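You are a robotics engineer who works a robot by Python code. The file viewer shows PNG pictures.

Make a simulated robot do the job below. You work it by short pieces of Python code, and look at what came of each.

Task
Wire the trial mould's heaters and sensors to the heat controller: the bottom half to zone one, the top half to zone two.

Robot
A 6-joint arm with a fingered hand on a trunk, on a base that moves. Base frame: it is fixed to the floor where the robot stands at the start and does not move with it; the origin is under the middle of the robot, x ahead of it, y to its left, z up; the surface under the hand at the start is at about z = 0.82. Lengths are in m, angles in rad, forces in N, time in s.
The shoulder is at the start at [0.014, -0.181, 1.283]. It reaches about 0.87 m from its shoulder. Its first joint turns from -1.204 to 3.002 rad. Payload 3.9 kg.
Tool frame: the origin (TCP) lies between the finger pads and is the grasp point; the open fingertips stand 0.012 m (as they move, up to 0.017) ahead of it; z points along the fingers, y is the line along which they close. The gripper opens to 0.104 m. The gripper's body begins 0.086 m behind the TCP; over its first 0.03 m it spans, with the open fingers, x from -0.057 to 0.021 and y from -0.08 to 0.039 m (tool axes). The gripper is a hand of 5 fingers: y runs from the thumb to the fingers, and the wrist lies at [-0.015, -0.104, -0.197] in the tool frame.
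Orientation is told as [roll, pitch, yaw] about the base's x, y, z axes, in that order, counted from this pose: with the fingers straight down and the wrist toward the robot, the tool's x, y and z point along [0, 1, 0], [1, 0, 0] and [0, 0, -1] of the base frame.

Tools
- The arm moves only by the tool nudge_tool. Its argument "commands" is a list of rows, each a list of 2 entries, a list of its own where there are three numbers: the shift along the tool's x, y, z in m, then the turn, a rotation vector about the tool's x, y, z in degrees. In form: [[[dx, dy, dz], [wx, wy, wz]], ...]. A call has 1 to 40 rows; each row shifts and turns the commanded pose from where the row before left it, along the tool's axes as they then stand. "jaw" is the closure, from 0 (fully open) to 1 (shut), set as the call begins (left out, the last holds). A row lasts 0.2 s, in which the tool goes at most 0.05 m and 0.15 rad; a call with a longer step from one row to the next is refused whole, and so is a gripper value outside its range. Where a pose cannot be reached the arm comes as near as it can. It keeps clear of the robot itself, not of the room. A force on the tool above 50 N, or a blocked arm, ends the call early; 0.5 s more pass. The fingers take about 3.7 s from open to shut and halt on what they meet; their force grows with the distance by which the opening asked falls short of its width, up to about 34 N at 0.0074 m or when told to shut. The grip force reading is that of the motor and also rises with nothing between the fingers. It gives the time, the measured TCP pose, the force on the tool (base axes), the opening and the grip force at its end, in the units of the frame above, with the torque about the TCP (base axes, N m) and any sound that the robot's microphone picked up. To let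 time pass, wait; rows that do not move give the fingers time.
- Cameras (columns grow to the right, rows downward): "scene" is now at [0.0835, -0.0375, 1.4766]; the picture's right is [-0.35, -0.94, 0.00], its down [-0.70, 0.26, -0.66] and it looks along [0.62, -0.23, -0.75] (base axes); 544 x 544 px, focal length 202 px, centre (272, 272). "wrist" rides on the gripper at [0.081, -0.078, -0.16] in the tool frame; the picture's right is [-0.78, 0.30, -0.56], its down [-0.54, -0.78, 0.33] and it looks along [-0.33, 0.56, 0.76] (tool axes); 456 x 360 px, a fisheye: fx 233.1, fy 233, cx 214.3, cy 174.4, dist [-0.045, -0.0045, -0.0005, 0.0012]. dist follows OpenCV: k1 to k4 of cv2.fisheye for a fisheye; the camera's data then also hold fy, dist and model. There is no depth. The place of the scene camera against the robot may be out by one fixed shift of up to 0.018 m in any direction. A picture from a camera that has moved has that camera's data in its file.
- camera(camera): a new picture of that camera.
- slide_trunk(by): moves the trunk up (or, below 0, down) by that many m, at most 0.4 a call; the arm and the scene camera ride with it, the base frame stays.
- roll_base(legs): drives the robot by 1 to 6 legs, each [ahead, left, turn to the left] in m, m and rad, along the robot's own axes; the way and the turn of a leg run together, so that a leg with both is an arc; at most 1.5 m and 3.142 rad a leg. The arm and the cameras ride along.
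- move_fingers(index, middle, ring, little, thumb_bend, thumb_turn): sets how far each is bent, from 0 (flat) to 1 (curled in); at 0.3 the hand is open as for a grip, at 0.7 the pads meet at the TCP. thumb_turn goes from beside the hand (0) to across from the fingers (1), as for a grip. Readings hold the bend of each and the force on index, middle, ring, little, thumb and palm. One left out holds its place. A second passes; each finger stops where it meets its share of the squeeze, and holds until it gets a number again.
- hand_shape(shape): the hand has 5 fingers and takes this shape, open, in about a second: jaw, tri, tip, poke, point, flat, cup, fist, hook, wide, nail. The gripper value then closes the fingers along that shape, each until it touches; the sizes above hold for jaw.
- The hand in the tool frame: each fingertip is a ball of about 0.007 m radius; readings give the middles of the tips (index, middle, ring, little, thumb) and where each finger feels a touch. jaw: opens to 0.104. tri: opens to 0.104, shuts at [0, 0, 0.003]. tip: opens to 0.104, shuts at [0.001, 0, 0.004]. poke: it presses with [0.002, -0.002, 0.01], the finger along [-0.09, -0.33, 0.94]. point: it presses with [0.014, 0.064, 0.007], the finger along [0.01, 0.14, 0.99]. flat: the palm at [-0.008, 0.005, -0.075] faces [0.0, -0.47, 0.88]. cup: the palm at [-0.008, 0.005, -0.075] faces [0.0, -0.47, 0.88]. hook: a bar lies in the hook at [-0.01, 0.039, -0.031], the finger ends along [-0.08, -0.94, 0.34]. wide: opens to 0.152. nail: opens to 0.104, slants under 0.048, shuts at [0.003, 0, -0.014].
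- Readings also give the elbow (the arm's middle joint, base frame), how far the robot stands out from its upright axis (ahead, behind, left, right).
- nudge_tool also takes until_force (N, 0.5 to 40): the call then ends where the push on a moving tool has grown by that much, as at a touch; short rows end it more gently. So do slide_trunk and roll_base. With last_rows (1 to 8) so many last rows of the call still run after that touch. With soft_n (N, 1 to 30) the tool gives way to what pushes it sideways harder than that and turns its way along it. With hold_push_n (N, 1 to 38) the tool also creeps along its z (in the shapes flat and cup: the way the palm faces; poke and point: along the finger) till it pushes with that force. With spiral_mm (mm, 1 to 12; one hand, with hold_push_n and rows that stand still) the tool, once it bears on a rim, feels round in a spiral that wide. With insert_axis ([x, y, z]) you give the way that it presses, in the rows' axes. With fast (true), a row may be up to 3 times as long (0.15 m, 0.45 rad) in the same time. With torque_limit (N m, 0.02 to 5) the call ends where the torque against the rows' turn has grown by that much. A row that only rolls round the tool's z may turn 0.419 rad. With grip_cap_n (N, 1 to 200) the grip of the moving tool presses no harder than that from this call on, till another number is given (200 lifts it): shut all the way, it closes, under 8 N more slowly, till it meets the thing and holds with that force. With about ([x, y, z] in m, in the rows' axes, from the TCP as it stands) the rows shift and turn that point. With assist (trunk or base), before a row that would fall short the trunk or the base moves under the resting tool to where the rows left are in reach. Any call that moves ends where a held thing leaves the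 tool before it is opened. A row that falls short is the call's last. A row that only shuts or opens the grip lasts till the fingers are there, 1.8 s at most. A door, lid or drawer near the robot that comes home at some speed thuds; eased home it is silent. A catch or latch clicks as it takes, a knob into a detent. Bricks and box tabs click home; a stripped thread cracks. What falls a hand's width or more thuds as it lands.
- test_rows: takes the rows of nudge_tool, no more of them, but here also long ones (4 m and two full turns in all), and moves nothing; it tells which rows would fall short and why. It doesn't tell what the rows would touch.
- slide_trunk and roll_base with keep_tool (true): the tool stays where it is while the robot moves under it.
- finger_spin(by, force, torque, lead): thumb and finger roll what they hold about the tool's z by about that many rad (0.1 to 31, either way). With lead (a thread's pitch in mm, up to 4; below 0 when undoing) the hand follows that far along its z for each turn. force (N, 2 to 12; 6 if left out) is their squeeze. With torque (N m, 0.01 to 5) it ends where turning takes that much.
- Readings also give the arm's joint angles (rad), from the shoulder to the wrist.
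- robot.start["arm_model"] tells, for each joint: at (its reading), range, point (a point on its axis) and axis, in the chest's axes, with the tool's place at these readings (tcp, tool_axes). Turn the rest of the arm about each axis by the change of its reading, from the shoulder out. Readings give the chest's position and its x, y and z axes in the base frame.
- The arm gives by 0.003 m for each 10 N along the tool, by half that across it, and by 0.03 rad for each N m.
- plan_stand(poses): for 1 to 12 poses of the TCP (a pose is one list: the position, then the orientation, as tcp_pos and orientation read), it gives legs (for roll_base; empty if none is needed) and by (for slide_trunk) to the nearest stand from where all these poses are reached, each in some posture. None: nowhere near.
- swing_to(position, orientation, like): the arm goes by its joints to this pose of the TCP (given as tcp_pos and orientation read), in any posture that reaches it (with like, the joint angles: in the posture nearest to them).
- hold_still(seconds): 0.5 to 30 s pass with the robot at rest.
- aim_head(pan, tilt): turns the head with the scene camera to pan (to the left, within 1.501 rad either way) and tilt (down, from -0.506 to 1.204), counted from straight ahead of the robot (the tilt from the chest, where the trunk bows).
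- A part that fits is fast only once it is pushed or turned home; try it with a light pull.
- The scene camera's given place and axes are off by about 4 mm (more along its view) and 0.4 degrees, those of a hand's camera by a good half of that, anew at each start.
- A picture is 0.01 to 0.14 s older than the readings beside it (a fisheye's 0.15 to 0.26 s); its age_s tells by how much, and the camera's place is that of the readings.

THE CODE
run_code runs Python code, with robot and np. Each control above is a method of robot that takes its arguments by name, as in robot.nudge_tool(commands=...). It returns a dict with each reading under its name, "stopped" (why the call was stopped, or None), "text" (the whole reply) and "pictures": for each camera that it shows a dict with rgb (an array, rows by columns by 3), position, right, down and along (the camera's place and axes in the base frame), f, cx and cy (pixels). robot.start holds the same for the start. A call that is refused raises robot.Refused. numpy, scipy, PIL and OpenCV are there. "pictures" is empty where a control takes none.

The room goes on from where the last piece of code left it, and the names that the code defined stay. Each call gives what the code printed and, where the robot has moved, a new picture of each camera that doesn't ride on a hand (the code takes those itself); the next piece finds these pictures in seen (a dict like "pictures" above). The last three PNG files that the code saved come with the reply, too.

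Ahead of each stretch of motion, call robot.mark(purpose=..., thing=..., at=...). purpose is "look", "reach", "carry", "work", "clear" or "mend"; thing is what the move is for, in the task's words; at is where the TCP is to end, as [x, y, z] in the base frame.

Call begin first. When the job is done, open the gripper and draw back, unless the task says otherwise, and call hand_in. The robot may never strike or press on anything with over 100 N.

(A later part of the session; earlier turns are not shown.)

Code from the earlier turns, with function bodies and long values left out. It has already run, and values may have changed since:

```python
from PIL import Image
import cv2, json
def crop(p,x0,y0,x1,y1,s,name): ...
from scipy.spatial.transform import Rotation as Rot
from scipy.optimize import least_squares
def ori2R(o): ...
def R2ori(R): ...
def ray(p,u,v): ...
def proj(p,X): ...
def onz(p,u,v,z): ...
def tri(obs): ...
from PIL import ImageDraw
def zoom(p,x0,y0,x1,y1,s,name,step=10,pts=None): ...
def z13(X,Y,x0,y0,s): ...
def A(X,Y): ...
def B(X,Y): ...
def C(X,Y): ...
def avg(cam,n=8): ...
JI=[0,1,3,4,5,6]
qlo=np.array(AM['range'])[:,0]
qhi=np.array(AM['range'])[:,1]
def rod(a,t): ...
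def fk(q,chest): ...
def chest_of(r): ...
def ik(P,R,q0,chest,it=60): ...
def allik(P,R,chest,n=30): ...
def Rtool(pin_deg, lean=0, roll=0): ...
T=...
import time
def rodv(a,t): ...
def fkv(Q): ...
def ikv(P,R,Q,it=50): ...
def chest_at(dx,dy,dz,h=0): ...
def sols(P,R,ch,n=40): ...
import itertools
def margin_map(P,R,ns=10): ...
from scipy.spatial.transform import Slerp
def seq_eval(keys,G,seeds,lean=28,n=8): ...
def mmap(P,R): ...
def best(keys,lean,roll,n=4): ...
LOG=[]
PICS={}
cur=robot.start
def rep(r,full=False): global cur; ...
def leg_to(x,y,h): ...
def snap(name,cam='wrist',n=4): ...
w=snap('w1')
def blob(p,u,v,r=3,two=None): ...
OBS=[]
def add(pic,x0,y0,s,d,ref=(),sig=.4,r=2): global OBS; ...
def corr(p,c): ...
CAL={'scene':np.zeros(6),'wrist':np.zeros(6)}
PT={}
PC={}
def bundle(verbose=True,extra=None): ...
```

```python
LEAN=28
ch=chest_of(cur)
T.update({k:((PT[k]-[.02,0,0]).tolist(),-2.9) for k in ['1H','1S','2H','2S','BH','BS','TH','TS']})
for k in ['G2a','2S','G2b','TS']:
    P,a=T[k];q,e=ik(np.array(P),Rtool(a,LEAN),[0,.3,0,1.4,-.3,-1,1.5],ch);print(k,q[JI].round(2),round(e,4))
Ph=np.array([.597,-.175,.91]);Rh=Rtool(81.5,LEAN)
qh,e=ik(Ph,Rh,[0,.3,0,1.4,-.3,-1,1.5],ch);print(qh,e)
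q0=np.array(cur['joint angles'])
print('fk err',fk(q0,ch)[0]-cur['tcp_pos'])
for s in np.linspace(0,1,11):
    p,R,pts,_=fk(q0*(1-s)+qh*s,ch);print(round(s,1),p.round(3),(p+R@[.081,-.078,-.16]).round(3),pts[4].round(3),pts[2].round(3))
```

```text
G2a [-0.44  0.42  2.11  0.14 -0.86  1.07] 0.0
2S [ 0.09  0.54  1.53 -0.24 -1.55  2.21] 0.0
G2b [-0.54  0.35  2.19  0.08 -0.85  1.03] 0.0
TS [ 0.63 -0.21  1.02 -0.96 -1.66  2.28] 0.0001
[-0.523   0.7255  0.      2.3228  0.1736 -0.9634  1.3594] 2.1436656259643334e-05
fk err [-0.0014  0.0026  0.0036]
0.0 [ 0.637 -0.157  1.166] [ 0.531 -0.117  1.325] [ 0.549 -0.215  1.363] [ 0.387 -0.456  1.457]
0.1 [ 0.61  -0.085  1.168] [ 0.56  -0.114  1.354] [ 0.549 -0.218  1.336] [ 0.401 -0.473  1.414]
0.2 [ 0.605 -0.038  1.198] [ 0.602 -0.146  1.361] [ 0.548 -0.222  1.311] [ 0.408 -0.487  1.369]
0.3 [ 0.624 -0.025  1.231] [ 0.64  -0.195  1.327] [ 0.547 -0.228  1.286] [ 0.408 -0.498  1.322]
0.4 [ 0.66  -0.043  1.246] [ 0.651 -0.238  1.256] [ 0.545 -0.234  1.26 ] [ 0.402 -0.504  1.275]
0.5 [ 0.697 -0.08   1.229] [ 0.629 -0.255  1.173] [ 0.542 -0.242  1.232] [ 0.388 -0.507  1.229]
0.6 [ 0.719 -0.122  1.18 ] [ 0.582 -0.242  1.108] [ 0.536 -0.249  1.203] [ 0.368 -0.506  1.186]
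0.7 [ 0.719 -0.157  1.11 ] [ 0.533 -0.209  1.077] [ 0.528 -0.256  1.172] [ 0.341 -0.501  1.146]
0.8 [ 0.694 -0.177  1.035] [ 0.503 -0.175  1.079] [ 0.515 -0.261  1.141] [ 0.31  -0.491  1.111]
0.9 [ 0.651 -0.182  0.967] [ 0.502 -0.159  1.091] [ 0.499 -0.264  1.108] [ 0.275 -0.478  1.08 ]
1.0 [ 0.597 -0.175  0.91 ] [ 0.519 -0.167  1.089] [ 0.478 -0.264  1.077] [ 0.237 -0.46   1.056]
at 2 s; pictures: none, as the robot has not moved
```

```python
robot.mark(purpose='reach',thing='green sensor lead, first plug',at=[0.592,-0.167,0.835])
rep(robot.hand_shape(shape='tip'));print(cur['fingertips'],cur['bend'])
rep(robot.swing_to(position=Ph.tolist(),orientation=R2ori(Rh).tolist(),like=qh.tolist()),True)
w=snap('w2');zoom(w,0,0,456,360,2.5,'a.png',20)
```

```text
t 2.8 stop None P [0.6411, -0.1611, 1.1619] o [0.003, 0.001, 0.446] F [0.0, 0.1, -0.2] M [-0.01, 0.03, -0.03] w 0.0977 g 0.2 ff [0.1, 0.0, 0.0, 0.0, 0.0, 0.0] q [-0.028, 2.124, 0.0, 2.054, -1.475, 0.723, -2.499] {}
[[0.0, 0.0585, 0.0013], [-0.0089, -0.0035, -0.0452], [-0.0247, -0.0074, -0.0534], [-0.0364, -0.0085, -0.0559], [-0.0007, -0.0596, 0.002]] [0.31, 0.92, 0.94, 0.93, 0.33, 0.97]
t: 9.2
tcp_pos: [0.5968, -0.1748, 0.91]
orientation: [0.49, 0.0, -0.15]
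force: [0.5, -0.4, 0.0]
ft_torque: [0.01, -0.01, 0.01]
gripper_width: 0.0977
grip_force: 0.0
shape: tip
bend: [0.31, 0.93, 0.95, 0.96, 0.3, 0.97]
finger forces: [0.0, 0.1, 0.1, 0.1, 0.0, 0.1]
fingertips: [[0.0, 0.0585, 0.0013], [-0.0093, -0.0042, -0.0472], [-0.0246, -0.0075, -0.0543], [-0.0359, -0.0098, -0.0604], [0.0002, -0.0599, 0.0018]]
joint angles: [-0.52, 0.71, 0.0, 2.339, 0.168, -0.983, 1.347]
elbow: [0.2366, -0.4551, 1.0522]
trunk travel left (down, up): [-0.386, 0.071]
robot x, y, heading: [0.1432, -0.0608, 0.445]
stands out: [0.42, 0.321, 0.285, 0.478]
chest position: [0.1213, -0.0765, 1.2824]
chest axes: [[0.9015, 0.4326, -0.0142], [-0.4326, 0.9016, 0.0031], [0.0141, 0.0033, 0.9999]]
head pan, tilt: [-0.356, 0.831]
at 10 s; pictures: scene, a.png
```

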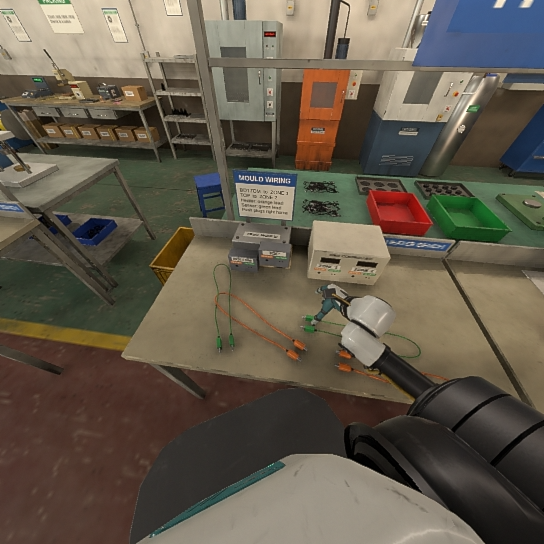

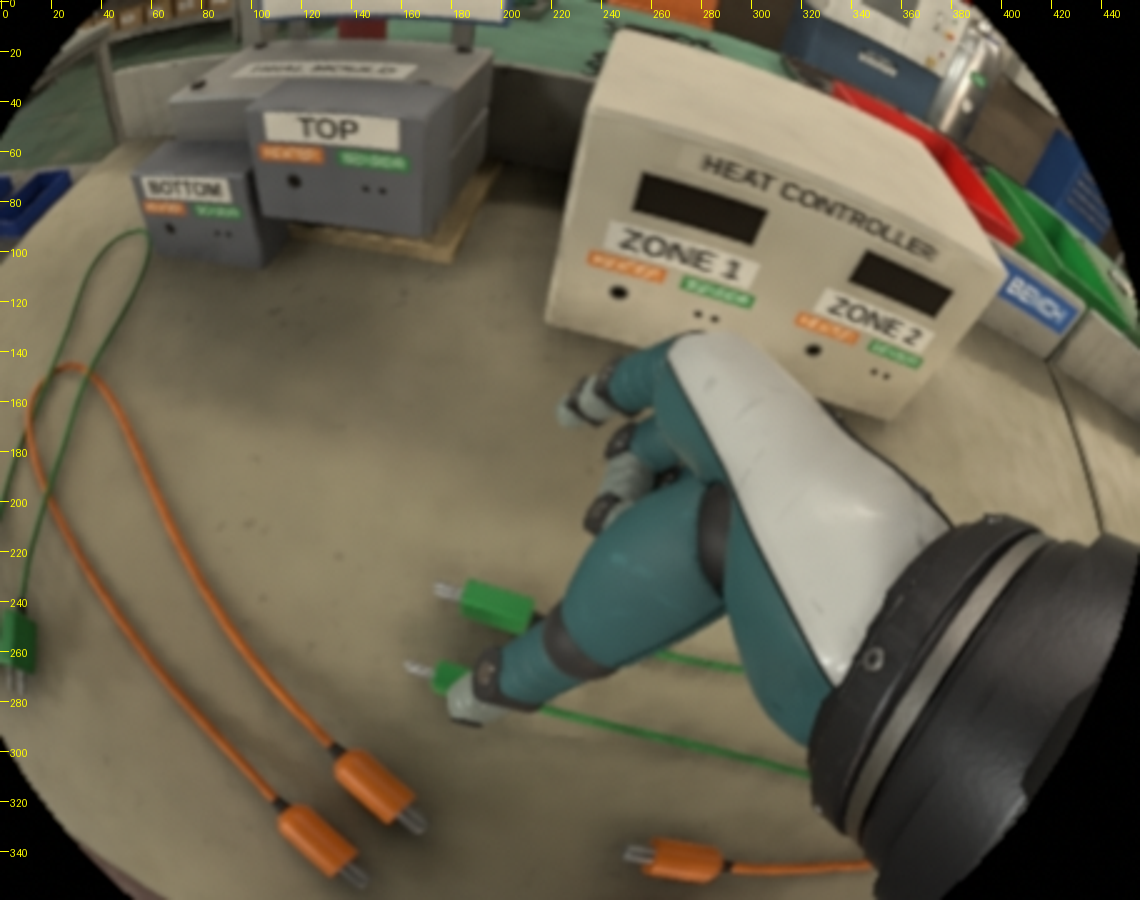

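```python
zoom(PICS['w2'],50,40,190,110,8,'a.png')
zoom(PICS['w2'],215,85,375,175,7,'b.png')
zoom(PICS['w2'],100,220,300,360,6,'c.png')
```

```text
at 10 s; pictures: a.png, b.png, c.png
```

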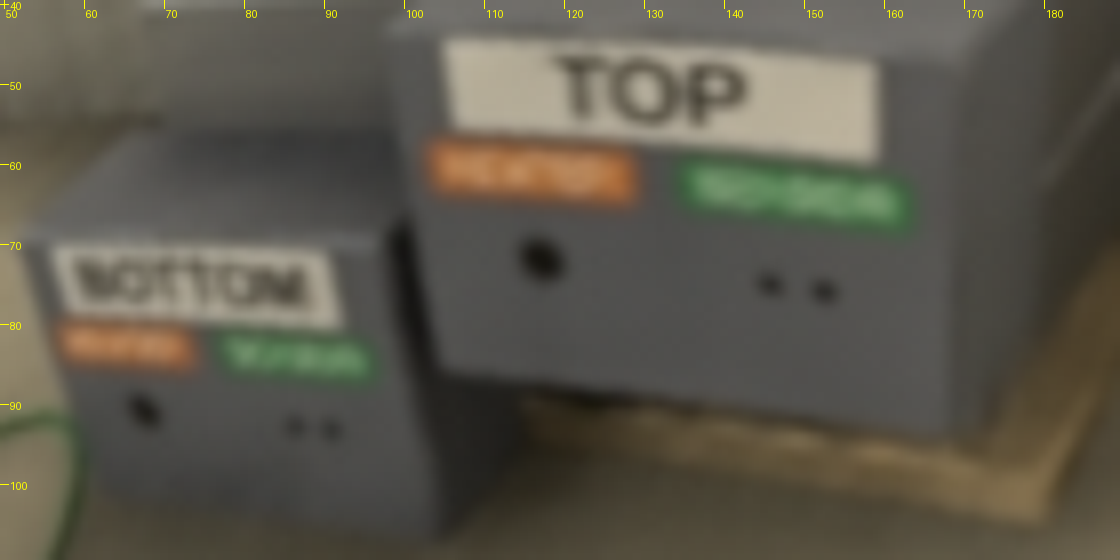

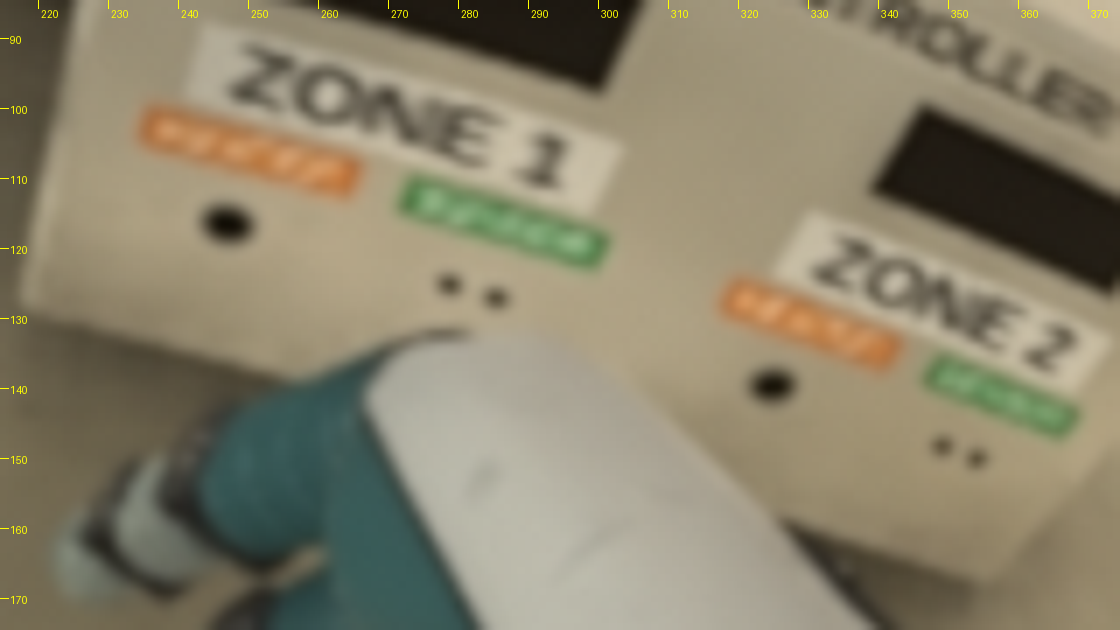

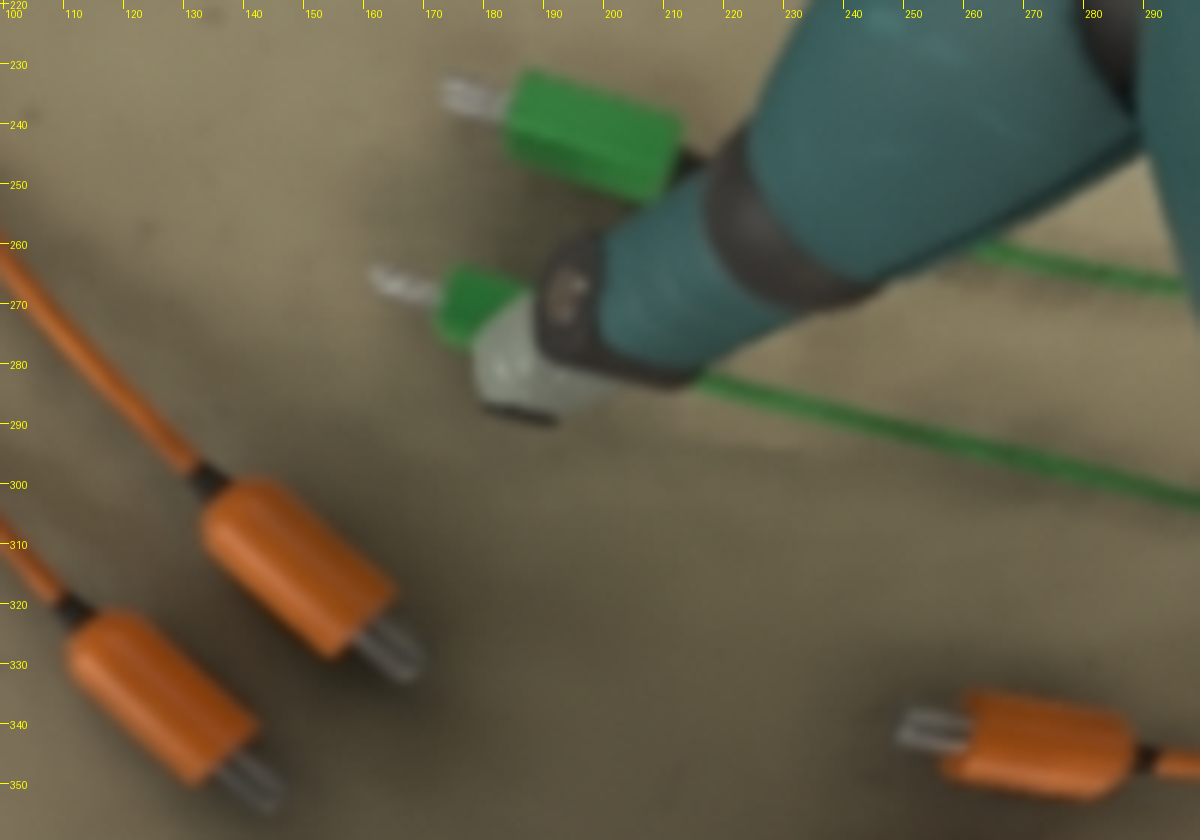

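```python
def addpair(pic,x0,y0,s,d,r=2):
    global OBS
    for k,(a,b) in d.items():
        a=blob(PICS[pic],*z13(*a,x0,y0,s),r);b=blob(PICS[pic],*z13(*b,x0,y0,s),r)
        OBS=[o for o in OBS if o[:2]!=(pic,k)]+[(pic,k,(a[0]+b[0])/2,(a[1]+b[1])/2,.2)]
        q=cal(pic);n=np.array([np.cos(-.05),np.sin(-.05),0]);X=[q['position']+ray(q,*u)*((PT[k]-q['position'])@n)/(ray(q,*u)@n) for u in (a,b)];print(k,'pair',X[0]-X[1],'off',(X[0]+X[1])/2-PT[k])
def cal(pic): 
    p=PICS[pic];return corr(p,CAL[p['cam']]+PC.get(pic,0))
add('w2',50,40,8,{'BH':(144,411),'TH':(542,259)},r=4)
add('w2',215,85,7,{'1H':(228,224),'2H':(772,386)},r=4)
add('w2',100,220,6,{'rO1a':(209,481),'rO1b':(73,610),'rO2a':(1146,758)},sig=.6)
addpair('w2',50,40,8,{'BS':((295,427),(332,430)),'TS':((770,284),(824,292))})
addpair('w2',215,85,7,{'1S':((449,285),(496,298)),'2S':((942,446),(977,459))})
OBS=[o for o in OBS if o[1][0]!='c']
bundle()
zoom(PICS['w2'],0,230,40,290,14,'a.png')
```

```text
BS pair [ 0.0006  0.011  -0.0003] off [-0.0002 -0.0047  0.0013]
TS pair [ 0.0005  0.0109 -0.    ] off [-0.0001 -0.0026  0.0009]
1S pair [ 0.0005  0.0108 -0.    ] off [-0.     -0.0009  0.0016]
2S pair [ 0.0005  0.0108 -0.0001] off [0.0001 0.0013 0.0018]
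s0 rms 0.15 [-0.  -0.7 -0.3 -0.3 -0.   0.1] []
s1 rms 0.09 [-0.   0.7  0.2  0.3  0.1 -0.1] []
w0 rms 0.19 [ 0.5 -0.2 -0.9  0.3  0.3 -0.6] []
w1 rms 0.16 [-0.1  0.5  0.6 -0.1 -0.2  1.1] []
w2 rms 0.13 [-0.1 -0.   0.3 -0.1  0.  -0.3] []
{'scene': array([-0.0034,  0.0006, -0.0033,  0.0077,  0.0043,  0.0044]), 'wrist': array([0.0078, 0.0044, 0.0017, 0.0004, 0.0054, 0.0001])}
1H [ 0.7861 -0.2065  0.8609]
1S [ 0.7834 -0.2626  0.8609]
2H [ 0.7797 -0.339   0.8609]
2S [ 0.777  -0.395   0.8609]
BH [0.8041 0.134  0.8473]
BS [0.8012 0.0773 0.8473]
TH [0.7981 0.0051 0.8994]
TS [ 0.7953 -0.0515  0.8994]
boltLB [0.9685 0.1303 0.9405]
boltLF [0.8763 0.1339 0.9399]
boltRB [ 0.9564 -0.0621  0.942 ]
boltRF [ 0.86   -0.059   0.9447]
rG1a [0.5004 0.1332 0.8257]
rG1b [0.5139 0.0952 0.8256]
rG2a [ 0.5922 -0.1917  0.8294]
rG2b [ 0.5526 -0.1867  0.8301]
rO1a [ 0.5119 -0.114   0.8244]
rO1b [ 0.4775 -0.0937  0.8239]
rO2a [ 0.4794 -0.2975  0.8253]
rO2b [ 0.4398 -0.2911  0.8238]
at 10 s; pictures: a.png
```

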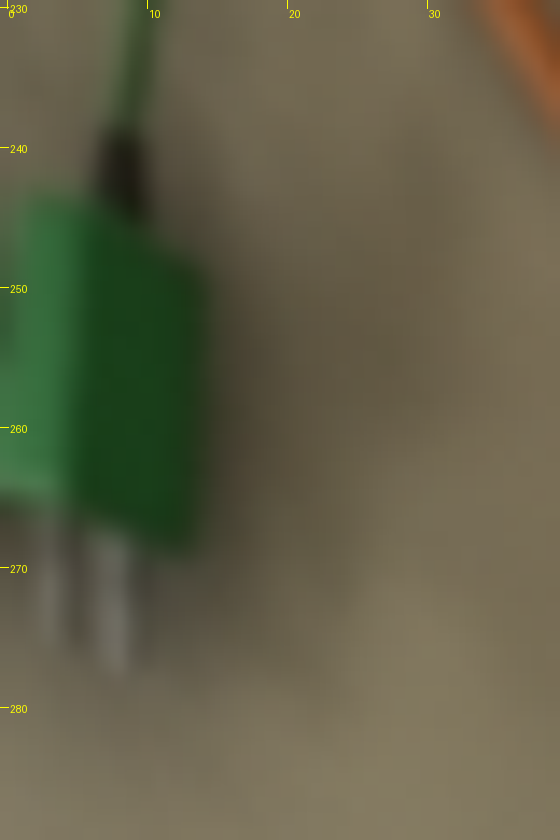

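```python
from scipy.ndimage import gaussian_filter
def box_faces(x0,x1,w,t,tag):
    F=[];y,z=w/2,t/2
    V=lambda *a:np.array(a,float)
    F.append((V([x1,-y,-z],[x1,y,-z],[x1,y,z],[x1,-y,z]),V(1,0,0),tag+'f'));F.append((V([x0,-y,-z],[x0,y,-z],[x0,y,z],[x0,-y,z]),V(-1,0,0),tag+'b'))
    for s in(1,-1):
        F.append((V([x0,s*y,-z],[x1,s*y,-z],[x1,s*y,z],[x0,s*y,z]),V(0,s,0),tag+'y%d'%s));F.append((V([x0,-y,s*z],[x1,-y,s*z],[x1,y,s*z],[x0,y,s*z]),V(0,0,s),tag+'z%d'%s))
    return F
def cyl_faces(x0,x1,r,tag,y=0,n=16,grp=2):
    a=np.arange(n+1)*2*np.pi/n;r=r/np.sqrt(np.cos(np.pi/n));c=np.c_[y+r*np.cos(a),r*np.sin(a)];F=[]
    for i in range(n):
        m=(a[i]+a[i+1])/2;F.append((np.array([[x0,*c[i]],[x1,*c[i]],[x1,*c[i+1]],[x0,*c[i+1]]]),np.array([0,np.cos(m),np.sin(m)]),tag+str(i//grp)))
    F.append((np.c_[np.full(n,x1),c[:-1]],np.array([1.,0,0]),tag+('f' if grp<n else '0')));F.append((np.c_[np.full(n,x0),c[:-1]],np.array([-1.,0,0]),tag+('b' if grp<n else '0')));return F
DIM={'G':np.array([.034,.024,.014,.014,.002]),'O':np.array([.036,.010,0,.014,.004])}
def parts(kind,d):  # origin: centre of front face, x toward pins, y along the width
    L=d[0]
    if kind=='G': return [(-L-.004,cyl_faces(-L-.009,-L,.003,'r',n=8,grp=8)),(-L/2,box_faces(-L,0,d[1],d[2],'B')),(.007,cyl_faces(0,d[3],d[4],'p',.0055,8,8)),(.007,cyl_faces(0,d[3],d[4],'q',-.0055,8,8))]
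    return [(-L-.004,cyl_faces(-L-.009,-L,.0035,'r',n=8,grp=8)),(-L/2,cyl_faces(-L,0,d[1],'B',grp=1)),(.007,cyl_faces(0,d[3],d[4],'p',n=12,grp=1))]
def sdist(poly,X,Y):
    e=np.roll(poly,-1,0)-poly;ar=np.sum(poly[:,0]*e[:,1]-poly[:,1]*e[:,0]);l=np.linalg.norm(e,axis=1)+1e-9;n=np.sign(ar)*np.c_[e[:,1],-e[:,0]]/l[:,None]
    return np.max(n[:,0,None,None]*(X-poly[:,0,None,None])+n[:,1,None,None]*(Y-poly[:,1,None,None]),0)
def hull(p): return p[cv2.convexHull(p.astype(np.float32),returnPoints=False)[:,0]]
def layers(q,kind,d,P,R,X,Y,h):
    c=R.T@(q['position']-P);ps=parts(kind,d)
    pins=sorted(ps[2:],key=lambda p:-np.linalg.norm(p[1][0][0].mean(0)-c))
    order=[ps[0],ps[1]]+pins if c[0]>0 else (pins+[ps[0],ps[1]] if c[0]>-d[0] else pins+[ps[1],ps[0]])
    Ls={};bg=np.ones(X.shape)
    for _,F in order:
        al=np.clip(.5-sdist(hull(proj(q,np.vstack([f[0] for f in F])@R.T+P)),X,Y)/h,0,1)
        for k in Ls: Ls[k]*=1-al
        bg*=1-al;vis=[f for f in F if (c-f[0][0])@f[1]>0]
        if len({f[2] for f in vis})==1: Ls[vis[0][2]]=al;continue
        ws=[np.clip(.5-sdist(proj(q,f[0]@R.T+P),X,Y)/h,0,1)+1e-6 for f in vis];tot=sum(ws)
        for f,w in zip(vis,ws): Ls[f[2]]=Ls.get(f[2],0)+al*w/tot
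    return Ls,bg
class View:
    def __init__(s,q,kind,P,R,occ=(),m=4,xmin=None):
        s.q=q;pts=np.vstack([f[0] for p in parts(kind,DIM[kind])[1:] for f in p[1]])
        if xmin is not None: pts[:,0]=np.maximum(pts[:,0],xmin)
        H=hull(proj(q,pts@R.T+P));x0,y0=np.maximum(np.floor(H.min(0)-m-4).astype(int),0);x1,y1=np.minimum(np.ceil(H.max(0)+m+5).astype(int),q['rgb'].shape[1::-1])
        s.box=(x0,y0,x1,y1);Yc,Xc=np.mgrid[y0:y1,x0:x1];s.mask=sdist(H,Xc,Yc)<m
        for o in occ: s.mask&=sdist(hull(np.array(o,float)),Xc,Yc)>0
        s.Y,s.X=np.meshgrid(np.arange(y0,y1,.5),np.arange(x0,x1,.5),indexing='ij');s.I=q['rgb'][y0:y1,x0:x1].astype(float)[s.mask]
        u=(Xc-Xc.mean())[s.mask]/20;v=(Yc-Yc.mean())[s.mask]/20;s.B=np.c_[u*0+1,u,v,u*u,u*v,v*v];s.sig=1.0 if q['cam']=='wrist' else .55
    def res(s,kind,d,P,R):
        Ls,bg=layers(s.q,kind,d,P,R,s.X,s.Y,.5);bl=lambda a:gaussian_filter(a,2*s.sig,mode='nearest')[::2,::2][s.mask]
        A=np.c_[np.array([bl(Ls[k]) for k in Ls]).T,s.B*bl(bg)[:,None]];m=s.I.mean(0)
        co=np.linalg.solve(A.T@A+.02*np.eye(A.shape[1]),A.T@(s.I-m));e=A@co+m-s.I
        lum=e.mean(1,keepdims=True);return (e-.5*lum).ravel()
def Rplug(yaw,pitch=0,roll=0): return Rot.from_euler('ZYX',[yaw,pitch,roll],degrees=True).as_matrix()
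def show(q,items,name,s=12,pad=12,pts=None,box=None):
    al=np.vstack([proj(q,np.vstack([f[0] for p in parts(k,DIM[k]) for f in p[1]])@R.T+P) for k,P,R in items]+([proj(q,np.array(pts))] if pts is not None else []))
    x0,y0=np.maximum((al.min(0)-pad).astype(int),0);x1,y1=(al.max(0)+pad).astype(int)
    if box: x0,y0,x1,y1=box
    s=min(s,1200//max(x1-x0,y1-y0));zoom(q,x0,y0,x1,y1,s,name,pts=None if pts is None else proj(q,np.array(pts)));im=Image.open(name);dr=ImageDraw.Draw(im)
    for k,P,R in items:
        c=R.T@(q['position']-P)
        for i,(_,F) in enumerate(parts(k,DIM[k])):
            polys=[proj(q,f[0]@R.T+P) for f in F if (c-f[0][0])@f[1]>0] if (k=='G' and i==1) else [hull(proj(q,np.vstack([f[0] for f in F])@R.T+P))]
            for po in polys:
                po=(po-[x0,y0]+.5)*s;dr.line([tuple(x) for x in np.r_[po,po[:1]]],fill=(0,255,255))
    im.save(name)
def fitlying(kind,P,yaw,roll,pics,occ={},free=(),fixz=False,it=2):
    x=np.r_[P,yaw,DIM[kind][list(free)]]
    for _ in range(it):
        V=[View(cal(p),kind,x[:3],Rplug(x[3],0,roll),occ.get(p,()),m=4 if p[0]=='w' else 2) for p in pics]
        def f(x):
            d=DIM[kind].copy();d[list(free)]=x[4:];return np.concatenate([v.res(kind,d,x[:3],Rplug(x[3],0,roll)) for v in V]+[[(x[2]-P[2])*(1e6 if fixz else 0)]])
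        sc=np.r_[[.001]*3,2,[.001]*len(free)];x0=x.copy()
        o=least_squares(lambda y:f(x0+(y-10)*sc),np.full(len(x),10.),diff_step=.004,max_nfev=15);x=x0+(o.x-10)*sc;DIM[kind][list(free)]=x[4:]
    print(kind,x[:3],'yaw',x[3].round(1),DIM[kind],'rms',np.sqrt((o.fun**2).mean()).round(2));return x[:3],x[3]
t0=time.time()
thumb_open=[[(222,238),(213,248),(204,254),(190,257),(186,266),(176,275),(177,290),(230,290),(240,240)]]
G2a=fitlying('G',PT['rG2a']+.038*Rplug(81.5)[:,0],81.5,90,['w0','w1','w2','s0','s1'],{'w2':thumb_open},free=range(5))
O1a=fitlying('O',PT['rO1a']+.04*Rplug(-122)[:,0],-122,0,['w0','w1','w2','s0','s1'],free=(0,1,3,4))
show(cal('w2'),[('G',G2a[0],Rplug(G2a[1],0,90))],'a.png');show(cal('w2'),[('O',O1a[0],Rplug(O1a[1]))],'b.png');print(time.time()-t0)
```

```text
G [ 0.5974 -0.1555  0.8273] yaw 82.6 [0.0309 0.0214 0.0115 0.015  0.0006] rms 2.44
O [ 0.4918 -0.147   0.8219] yaw -120.8 [0.0334 0.0096 0.     0.0131 0.0061] rms 2.94
4.1979169845581055
at 10 s; pictures: a.png, b.png
```

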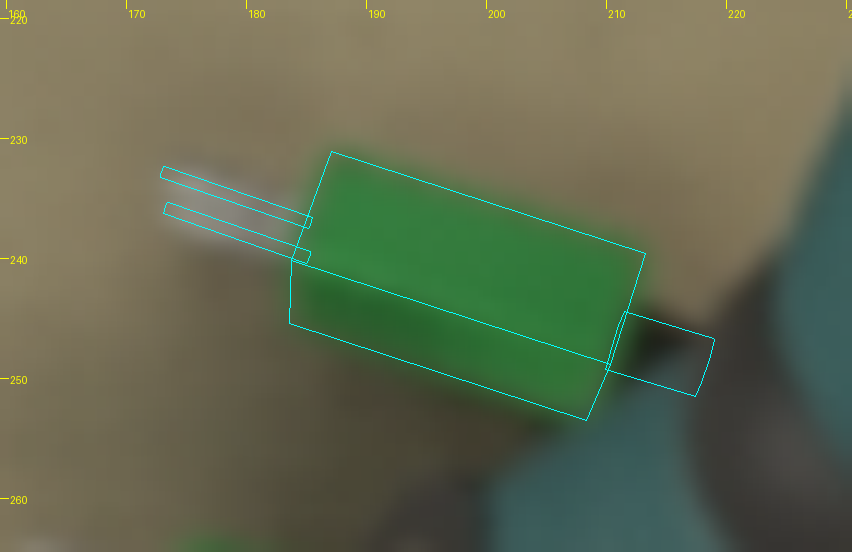

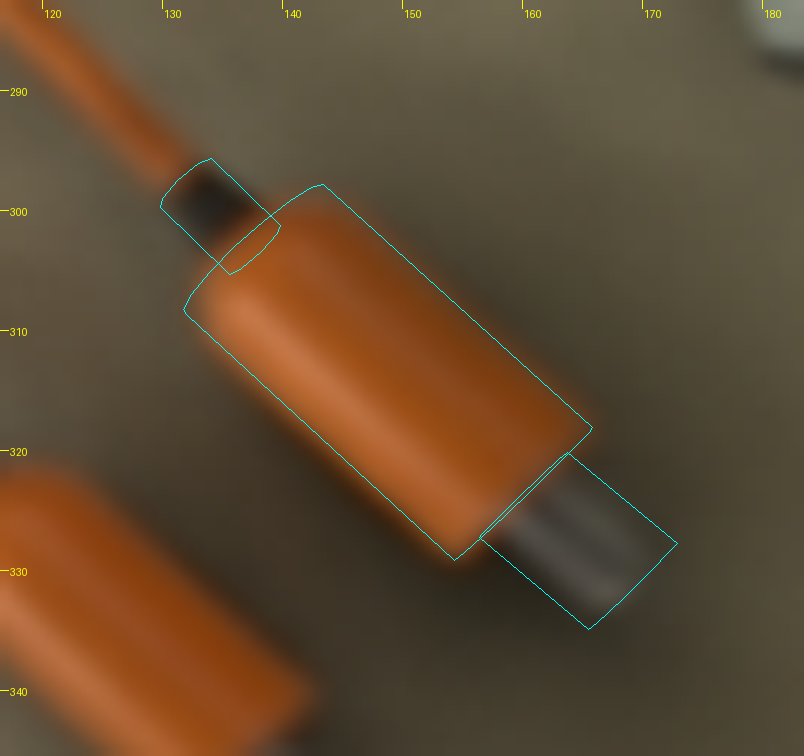

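```python
DIM['G'][4]=.0015;DIM['O'][4]=.004;DIM['O'][3]=.014
for n in ('w0','w1','w2'):
    p=PICS[n];print(n,p['R'].T@(p['position']-p['P']),(p['R'].T@np.c_[p['right'],p['down'],p['along']]).T.ravel())
def flat(D):
    z=np.array([D[k][2] for k in ('rO1a','rO1b','rO2a','rO2b')]+[D[k][2]-.0012 for k in ('rG1a','rG1b','rG2a','rG2b')]);return (z-z.mean())/.0005
for i,o in enumerate(OBS):
    if o[1][0]=='r': OBS[i]=o[:4]+(.6 if o[0]!='w2' else .8,)
bundle(extra=flat)
q=cal('w2');p=PICS['w2']
def ball(q,c,r=.007,n=24):
    d=c-q['position'];d/=np.linalg.norm(d);a=np.cross(d,[0,1,0.]);a/=np.linalg.norm(a);b=np.cross(d,a);t=np.arange(n)*2*np.pi/n
    return c+r*(np.outer(np.cos(t),a)+np.outer(np.sin(t),b))
pts=np.vstack([ball(q,p['P']+p['R']@p['tips'][i]) for i in (0,4)])
zoom(q,165,145,255,300,7,'a.png',pts=proj(q,pts))
zoom(q,165,145,255,300,7,'b.png',pts=proj(p,pts))
```

```text
w0 [ 0.0812 -0.0792 -0.1575] [-0.7771  0.2964 -0.5552 -0.5335 -0.7782  0.3313 -0.334   0.5536  0.7629]
w1 [ 0.0801 -0.0782 -0.1614] [-0.7753  0.2966 -0.5576 -0.5359 -0.7763  0.3319 -0.3344  0.5562  0.7609]
w2 [ 0.0809 -0.0777 -0.1598] [-0.7752  0.2995 -0.5562 -0.5379 -0.7746  0.3327 -0.3312  0.5571  0.7615]
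s0 rms 0.2 [-0.1 -0.6 -0.2 -0.2 -0.   0.1] []
s1 rms 0.09 [ 0.   0.6  0.1  0.3  0.  -0.1] []
w0 rms 0.23 [ 0.5 -0.1 -0.7  0.2  0.2 -0.6] []
w1 rms 0.2 [-0.   0.4  0.5 -0.1 -0.1  1. ] []
w2 rms 0.18 [-0.1 -0.   0.3 -0.1  0.1 -0.3] []
{'scene': array([-0.0041,  0.0003, -0.0028,  0.0083,  0.004 ,  0.0037]), 'wrist': array([ 0.0071,  0.0035,  0.0017,  0.001 ,  0.0054, -0.0001])}
1H [ 0.7859 -0.2069  0.8609]
1S [ 0.7831 -0.2629  0.8609]
2H [ 0.7794 -0.3393  0.8609]
2S [ 0.7767 -0.3953  0.8609]
BH [0.8039 0.1339 0.8473]
BS [0.801  0.0772 0.8473]
TH [0.798  0.0049 0.8994]
TS [ 0.7951 -0.0518  0.8994]
boltLB [0.9682 0.13   0.9407]
boltLF [0.8761 0.1337 0.94  ]
boltRB [ 0.9563 -0.0624  0.942 ]
boltRF [ 0.86   -0.0593  0.9447]
rG1a [0.4998 0.1329 0.8266]
rG1b [0.5132 0.0949 0.8266]
rG2a [ 0.5928 -0.1922  0.8267]
rG2b [ 0.5532 -0.1871  0.8267]
rO1a [ 0.5115 -0.1144  0.8254]
rO1b [ 0.4771 -0.0943  0.8254]
rO2a [ 0.4791 -0.2979  0.8255]
rO2b [ 0.4392 -0.2911  0.8254]
at 10 s; pictures: a.png, b.png
```

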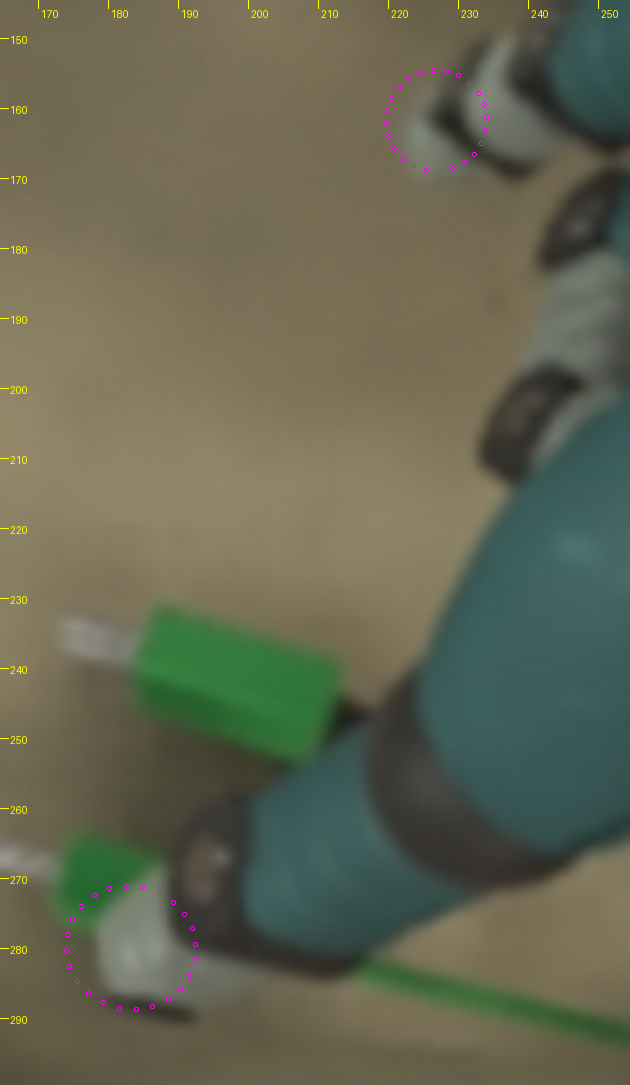

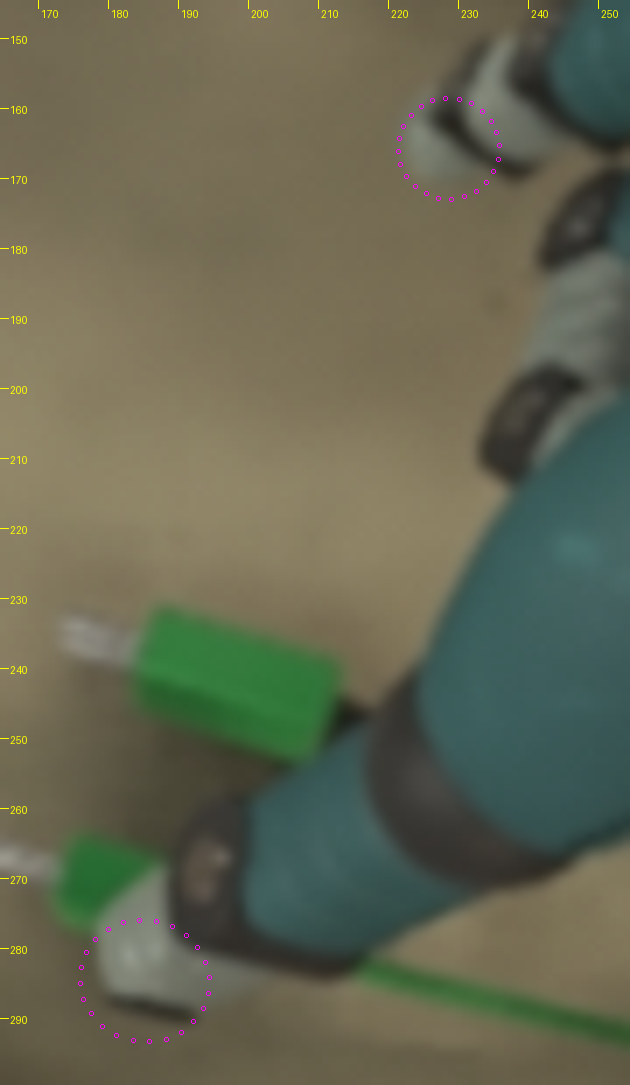

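```python
from scipy.interpolate import PchipInterpolator
from scipy.spatial.transform import RotationSpline
def pose(): return np.array(cur['tcp_pos']),ori2R(cur['orientation'])
def torows(Ps,Rs):
    return [[(Ra.T@(Pb-Pa)).tolist(),np.degrees(Rot.from_matrix(Ra.T@Rb).as_rotvec()).tolist()] for Pa,Pb,Ra,Rb in zip(Ps[:-1],Ps[1:],Rs[:-1],Rs[1:])]
def resample(Pd,Rd,v,w,nmin=1,extra=None):
    ds=np.maximum(np.linalg.norm(np.diff(Pd,axis=0),axis=1)/v,(Rd[:-1].inv()*Rd[1:]).magnitude()/w)+1e-9
    if extra is not None: ds=np.maximum(ds,extra)
    s=np.r_[0,np.cumsum(ds)];n=nmin
    while True:
        k=np.arange(n);wt=np.minimum(1,np.minimum((k+1)/2.5,(n-k)/3.))
        if wt.sum()>=s[-1]: break
        n+=1
    si=np.clip(np.r_[0,np.cumsum(wt)]/wt.sum()*s[-1],0,s[-1])
    return np.array([np.interp(si,s,Pd[:,i]) for i in range(3)]).T,Slerp(s,Rd)(si).as_matrix()
def path(wps,v=.04,w=.13,nmin=1):
    P0,Ra=pose();Ps=[P0];Rs=[Ra]
    for P,R in wps: Ps.append(np.array(P,float));Rs.append(Rs[-1] if R is None else R)
    Ps=np.array(Ps);Rs=Rot.from_matrix(np.array(Rs))
    t=np.r_[0,np.cumsum(np.sqrt(np.linalg.norm(np.diff(Ps,axis=0),axis=1)+.2*(Rs[:-1].inv()*Rs[1:]).magnitude()+1e-6))];td=np.linspace(0,t[-1],200)
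    rv=(Rs*Rs[0].inv()).as_rotvec()
    return resample(PchipInterpolator(t,Ps)(td),Rot.from_rotvec(PchipInterpolator(t,rv)(td))*Rs[0],v,w,nmin)
def check(Ps,Rs,verbose=False):
    ch=chest_of(cur);q=np.array(cur['joint angles']);m=9;em=0;dq=0
    for P,R in zip(Ps,Rs):
        qn,e=ik(P,R,q,ch);dq=max(dq,np.abs(qn-q).max());q=qn;m=min(m,np.minimum(q-qlo,qhi-q)[JI].min());em=max(em,e)
        if verbose: print(P.round(3),q[JI].round(2),round(e,4))
    print('rows',len(Ps)-1,'margin',round(m,2),'err',round(em,4),'maxdq',round(dq,2),'qend',q[JI].round(2));return m,em
def go(wps,v=.04,w=.13,nmin=1,still=0,**kw):
    Ps,Rs=path(wps,v,w,nmin);rows=torows(Ps,Rs)+[[[0,0,0],[0,0,0]]]*still
    r=rep(robot.nudge_tool(commands=rows,**kw));P,R=pose();print('   miss mm',((P-Ps[-1])*1000).round(1),'deg',np.degrees(Rot.from_matrix(R@Rs[-1].T).as_rotvec()).round(2));return r
def tipsw(): P,R=pose();return np.array(cur['fingertips'])[[0,4]]@R.T+P
ZT=.816
a=Rplug(82.6)[:,0];Rg=Rtool(82.6,LEAN);yv=Rg[:,1];C=np.array([.5965,-.155,0])-.0155*a
P1=C+.008*yv+[0,0,ZT+.045]-.003*a
robot.mark(purpose='reach',thing='green sensor lead, first plug',at=(P1-[0,0,.02]).tolist())
go([(P1,Rg)],nmin=11,jaw=.67)
print(cur['fingertips'],tipsw())
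w=snap('w3');zoom(w,0,0,456,360,2.5,'a.png',20);zoom(w,150,170,260,290,9,'b.png')
print(w['R'].T@(w['position']-w['P']))
```

```text
t 11.9 stop None P [0.602, -0.1747, 0.8615] o [0.487, -0.003, -0.129] F [-0.5, -0.4, -0.7] M [-0.04, 0.04, -0.01] w 0.0337 g 0.1 ff [0.1, 0.1, 0.1, 0.0, 0.1, 0.0] q [-0.464, 0.536, 0.0, 2.197, 0.175, -0.906, 1.14] {"joints allow a turn about the tool's z of": [1.222, -0.698]}
   miss mm [-0.1 -0.3  0.5] deg [-0.12 -0.16  0.01]
[[-0.0003, 0.0242, 0.0042], [-0.0093, -0.0042, -0.0472], [-0.025, -0.0076, -0.0549], [-0.0371, -0.0083, -0.0614], [-0.0002, -0.0248, 0.0031]] [[ 0.6262 -0.1761  0.8577]
 [ 0.5776 -0.1702  0.8586]]
[ 0.0815 -0.0775 -0.1594]
at 12 s; pictures: scene, a.png, b.png
```

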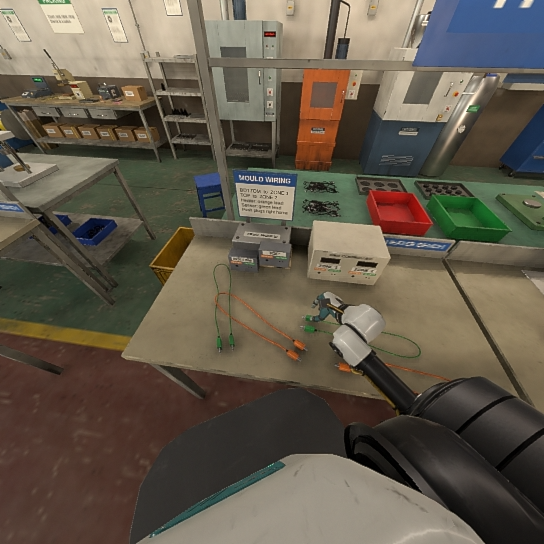

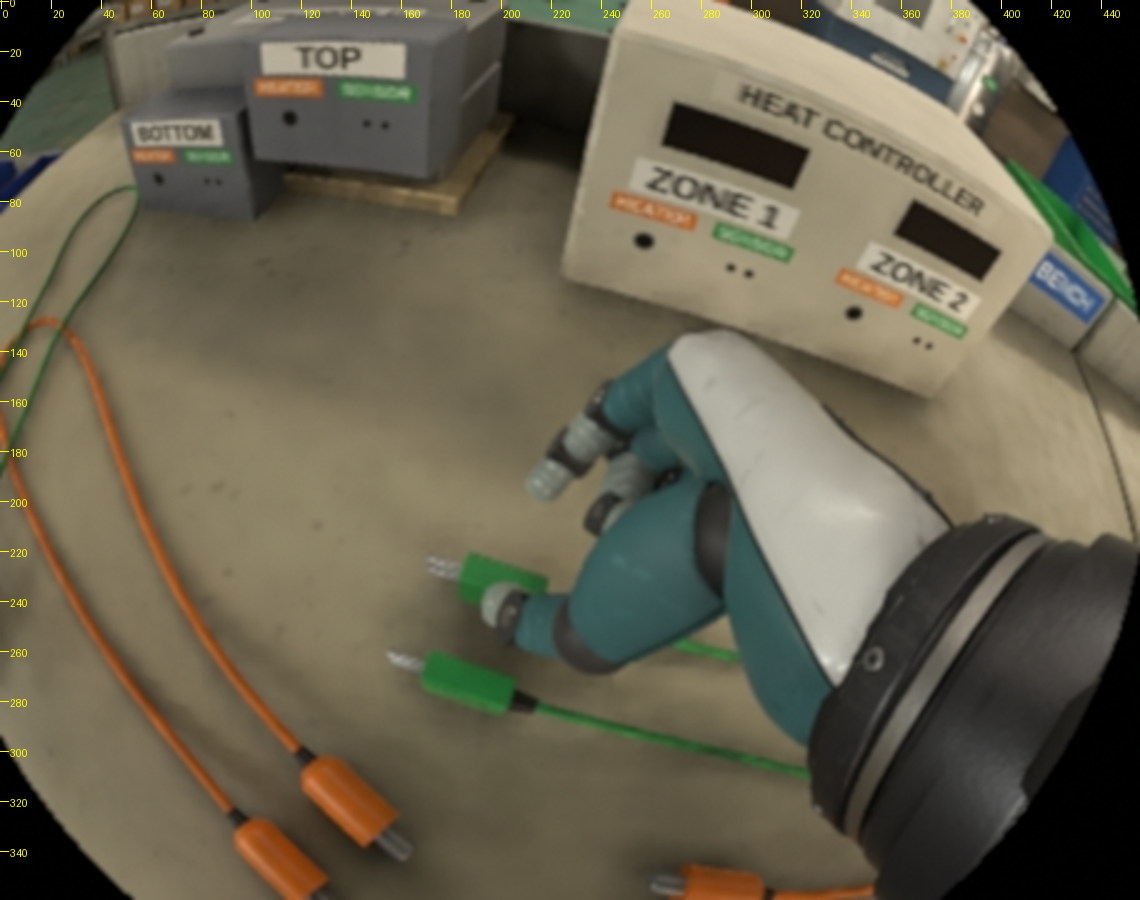

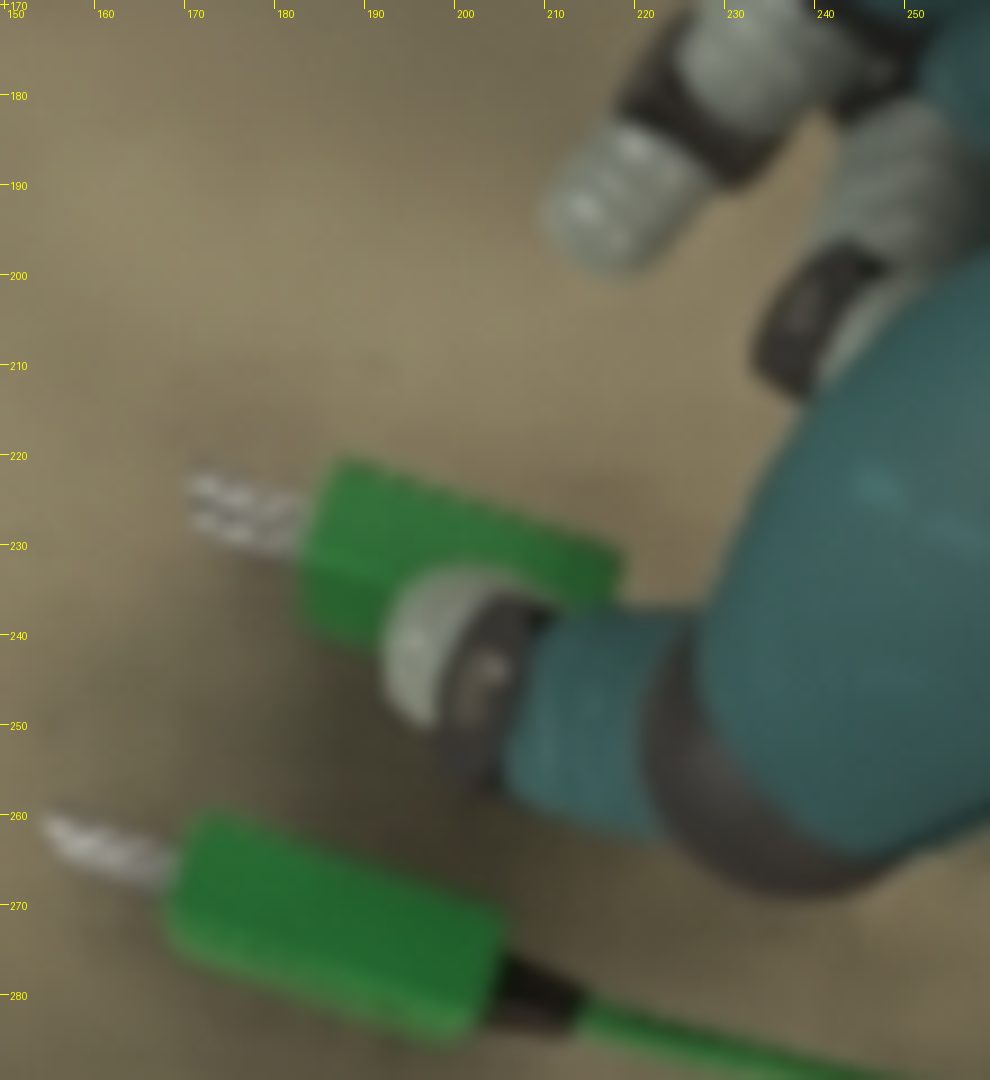

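```python
TIPOBS=[(PICS['w3']['tips'][0],217.3,193.0,.8),(PICS['w3']['tips'][4],201.5,241.3,.8),(PICS['w2']['tips'][0],228.5,163.5,1.5)]
def toolcam():
    ws=[p for n,p in PICS.items() if p['cam']=='wrist'];q=dict(ws[-1])
    q['position']=np.mean([p['R'].T@(p['position']-p['P']) for p in ws],0);M=np.mean([p['R'].T@np.c_[p['right'],p['down'],p['along']] for p in ws],0);q['right'],q['down'],q['along']=M.T;return q
NRM=np.array([np.cos(-.0495),np.sin(-.0495),0]);LAT=np.array([-NRM[1],NRM[0],0]);UP=np.array([0,0,1.])
def autosock(pic,keys,sr=4):
    global OBS
    q=cal(pic);g=gaussian_filter(q['rgb'].astype(float).mean(2),.8);g=g-gaussian_filter(g,2.5)
    from scipy.ndimage import map_coordinates
    for k in keys:
        X=[PT[k]] if k[1]=='H' else [PT[k]+.0055*LAT,PT[k]-.0055*LAT];U=proj(q,np.array(X))
        sh=np.array(list(itertools.product(np.arange(-sr,sr+.1,.5),repeat=2)));sc=[map_coordinates(g,(U+s).T[::-1],order=1).max() for s in sh];U1=U+sh[np.argmin(sc)]
        d=np.linalg.norm(PT[k]-q['position']);r=int(np.clip(round((1.5 if k[1]=='H' else .9)/d),2,7))
        u=np.mean([blob(q,*u,r) for u in U1],0);print(k,(u-U.mean(0)).round(1),end='; ')
        OBS=[o for o in OBS if o[:2]!=(pic,k)]+[(pic,k,u[0],u[1],.25)]
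    print()
def bundle(verbose=True):
    names=sorted({o[1] for o in OBS if sum(x[1]==o[1] for x in OBS)>1});pics=sorted({o[0] for o in OBS});tc=toolcam()
    X0=[PT[n] if n in PT else tri([(PICS[o[0]],o[2],o[3]) for o in OBS if o[1]==n])[0] for n in names]
    by={p:[o for o in OBS if o[0]==p and o[1] in names] for p in pics}
    def f(x,show=False):
        cs={'scene':x[:6],'wrist':x[6:12]};pc=x[12:12+6*len(pics)].reshape(-1,6);X=x[12+6*len(pics):].reshape(-1,3);D=dict(zip(names,X))
        r=[x[:3]/.007,x[3:6]/.009,x[6:9]/.004,x[9:12]/.003,(pc[:,:3]/.002).ravel(),(pc[:,3:]/.0008).ravel()]
        e=proj(corr(tc,x[6:12]),np.array([t[0] for t in TIPOBS]))-np.array([t[1:3] for t in TIPOBS]);r.append((e/np.array([t[3] for t in TIPOBS])[:,None]).ravel())
        if show: print('tips',e.round(1).tolist())
        for p,c in zip(pics,pc):
            if not by[p]: continue
            q=corr(PICS[p],cs[PICS[p]['cam']]+c);e=proj(q,np.array([D[o[1]] for o in by[p]]))-np.array([o[2:4] for o in by[p]])
            r.append((e/np.array([o[4] for o in by[p]])[:,None]).ravel())
            if show: print(p,'rms',np.sqrt((e**2).mean()).round(2),(c*1000).round(1),[(o[1],ee.round(1).tolist()) for o,ee in zip(by[p],e) if np.abs(ee).max()>.8])
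        r.append(np.array([D['1H'][2]-D['2H'][2],D['1S'][2]-D['1H'][2],D['2S'][2]-D['2H'][2],D['BS'][2]-D['BH'][2],D['TS'][2]-D['TH'][2]])/.0001)
        r.append((D['1S']-D['1H']-D['2S']+D['2H'])/.0001)
        a=D['2H']-D['1H'];b=D['1S']-D['1H'];r.append([(a[0]*b[1]-a[1]*b[0])/.13/.0001])
        r.append((D['BS']-D['BH']-D['TS']+D['TH'])/.0001);r.append(flat(D))
        for fn in EXTRA: r.append(fn(D))
        return np.concatenate(r)
    x=least_squares(f,np.r_[CAL['scene'],CAL['wrist'],np.ravel([PC.get(p,np.zeros(6)) for p in pics]),np.ravel(X0)],loss='soft_l1',f_scale=2.,x_scale=.001,max_nfev=12).x
    CAL['scene']=x[:6];CAL['wrist']=x[6:12];PT.update(zip(names,x[12+6*len(pics):].reshape(-1,3)));PC.update(zip(pics,x[12:12+6*len(pics)].reshape(-1,6)))
    if verbose:
        if verbose>1 or len(pics)<10: f(x,True)
        print(CAL['wrist'],'table',PT['rO1a'][2]-.0095)
        print({n:PT[n].round(4).tolist() for n in names if len(n)==2})
EXTRA=[]
autosock('w3',['1H','1S','2H','2S','BH','BS','TH','TS'])
add('w3',150,170,9,{'rG2b':(541,1001)},sig=.8);add('w3',0,0,2.5,{'rO1a':(306,756),'rO1b':(238,818)},sig=.9)
bundle()
def circ(u,v,r): t=np.arange(12)*np.pi/6;return np.c_[u+r*np.cos(t),v+r*np.sin(t)].tolist()
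occ={'w2':thumb_open,'w3':[circ(201.5,241.3,11)+[(230,234),(230,265),(198,260)]]}
G2a=fitlying('G',*G2a,90,['w1','w2','w3','s1'],occ)
G2b=fitlying('G',PT['rG2b']+.036*Rplug(82)[:,0],82,90,['w0','w1','w3','s1'],free=(0,2,3))
G2a=fitlying('G',*G2a,90,['w0','w1','w2','w3','s1'],occ,free=(1,))
show(cal('w3'),[('G',g[0],Rplug(g[1],0,90)) for g in (G2a,G2b)],'a.png',pts=tipsw())
```

```text
1H [-0.4  1.8]; 1S [-0.1  1.9]; 2H [-0.1  1.8]; 2S [-0.3  1.8]; BH [0.1 1. ]; BS [0.  1.1]; TH [0.  1.3]; TS [-0.1  1.4]; 
tips [[0.3, -0.3], [-0.7, 0.3], [0.6, -0.6]]
s0 rms 0.18 [-0.5 -1.  -0.4 -0.1  0.   0.1] []
s1 rms 0.08 [ 0.2  1.1  0.2  0.2  0.  -0.1] []
w0 rms 0.23 [ 1.2 -0.2 -1.1  0.4  0.4 -0.8] []
w1 rms 0.17 [ 0.3  1.4  0.5  0.  -0.2  2. ] []
w2 rms 0.13 [-1.5 -0.4  1.3 -0.2  0.8 -0. ] []
w3 rms 0.18 [ 0.9  0.4 -0.3 -0.1 -0.7 -0.5] []
[ 0.0048  0.0043  0.0021 -0.0016  0.0028 -0.0009] table 0.8167837369823273
{'1H': [0.7854, -0.2043, 0.8612], '1S': [0.7826, -0.2604, 0.8612], '2H': [0.7789, -0.3367, 0.8612], '2S': [0.7761, -0.3928, 0.8612], 'BH': [0.8034, 0.1353, 0.8481], 'BS': [0.8005, 0.0788, 0.8481], 'TH': [0.7972, 0.0067, 0.9002], 'TS': [0.7943, -0.0498, 0.9002]}
G [ 0.597  -0.153   0.8281] yaw 82.5 [0.0309 0.0214 0.0115 0.015  0.0015] rms 2.48
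G [ 0.5568 -0.1479  0.8286] yaw 83.5 [0.0315 0.0214 0.0114 0.0149 0.0015] rms 2.59
G [ 0.5974 -0.1529  0.827 ] yaw 82.5 [0.0315 0.022  0.0114 0.0149 0.0015] rms 2.46
at 12 s; pictures: a.png
```

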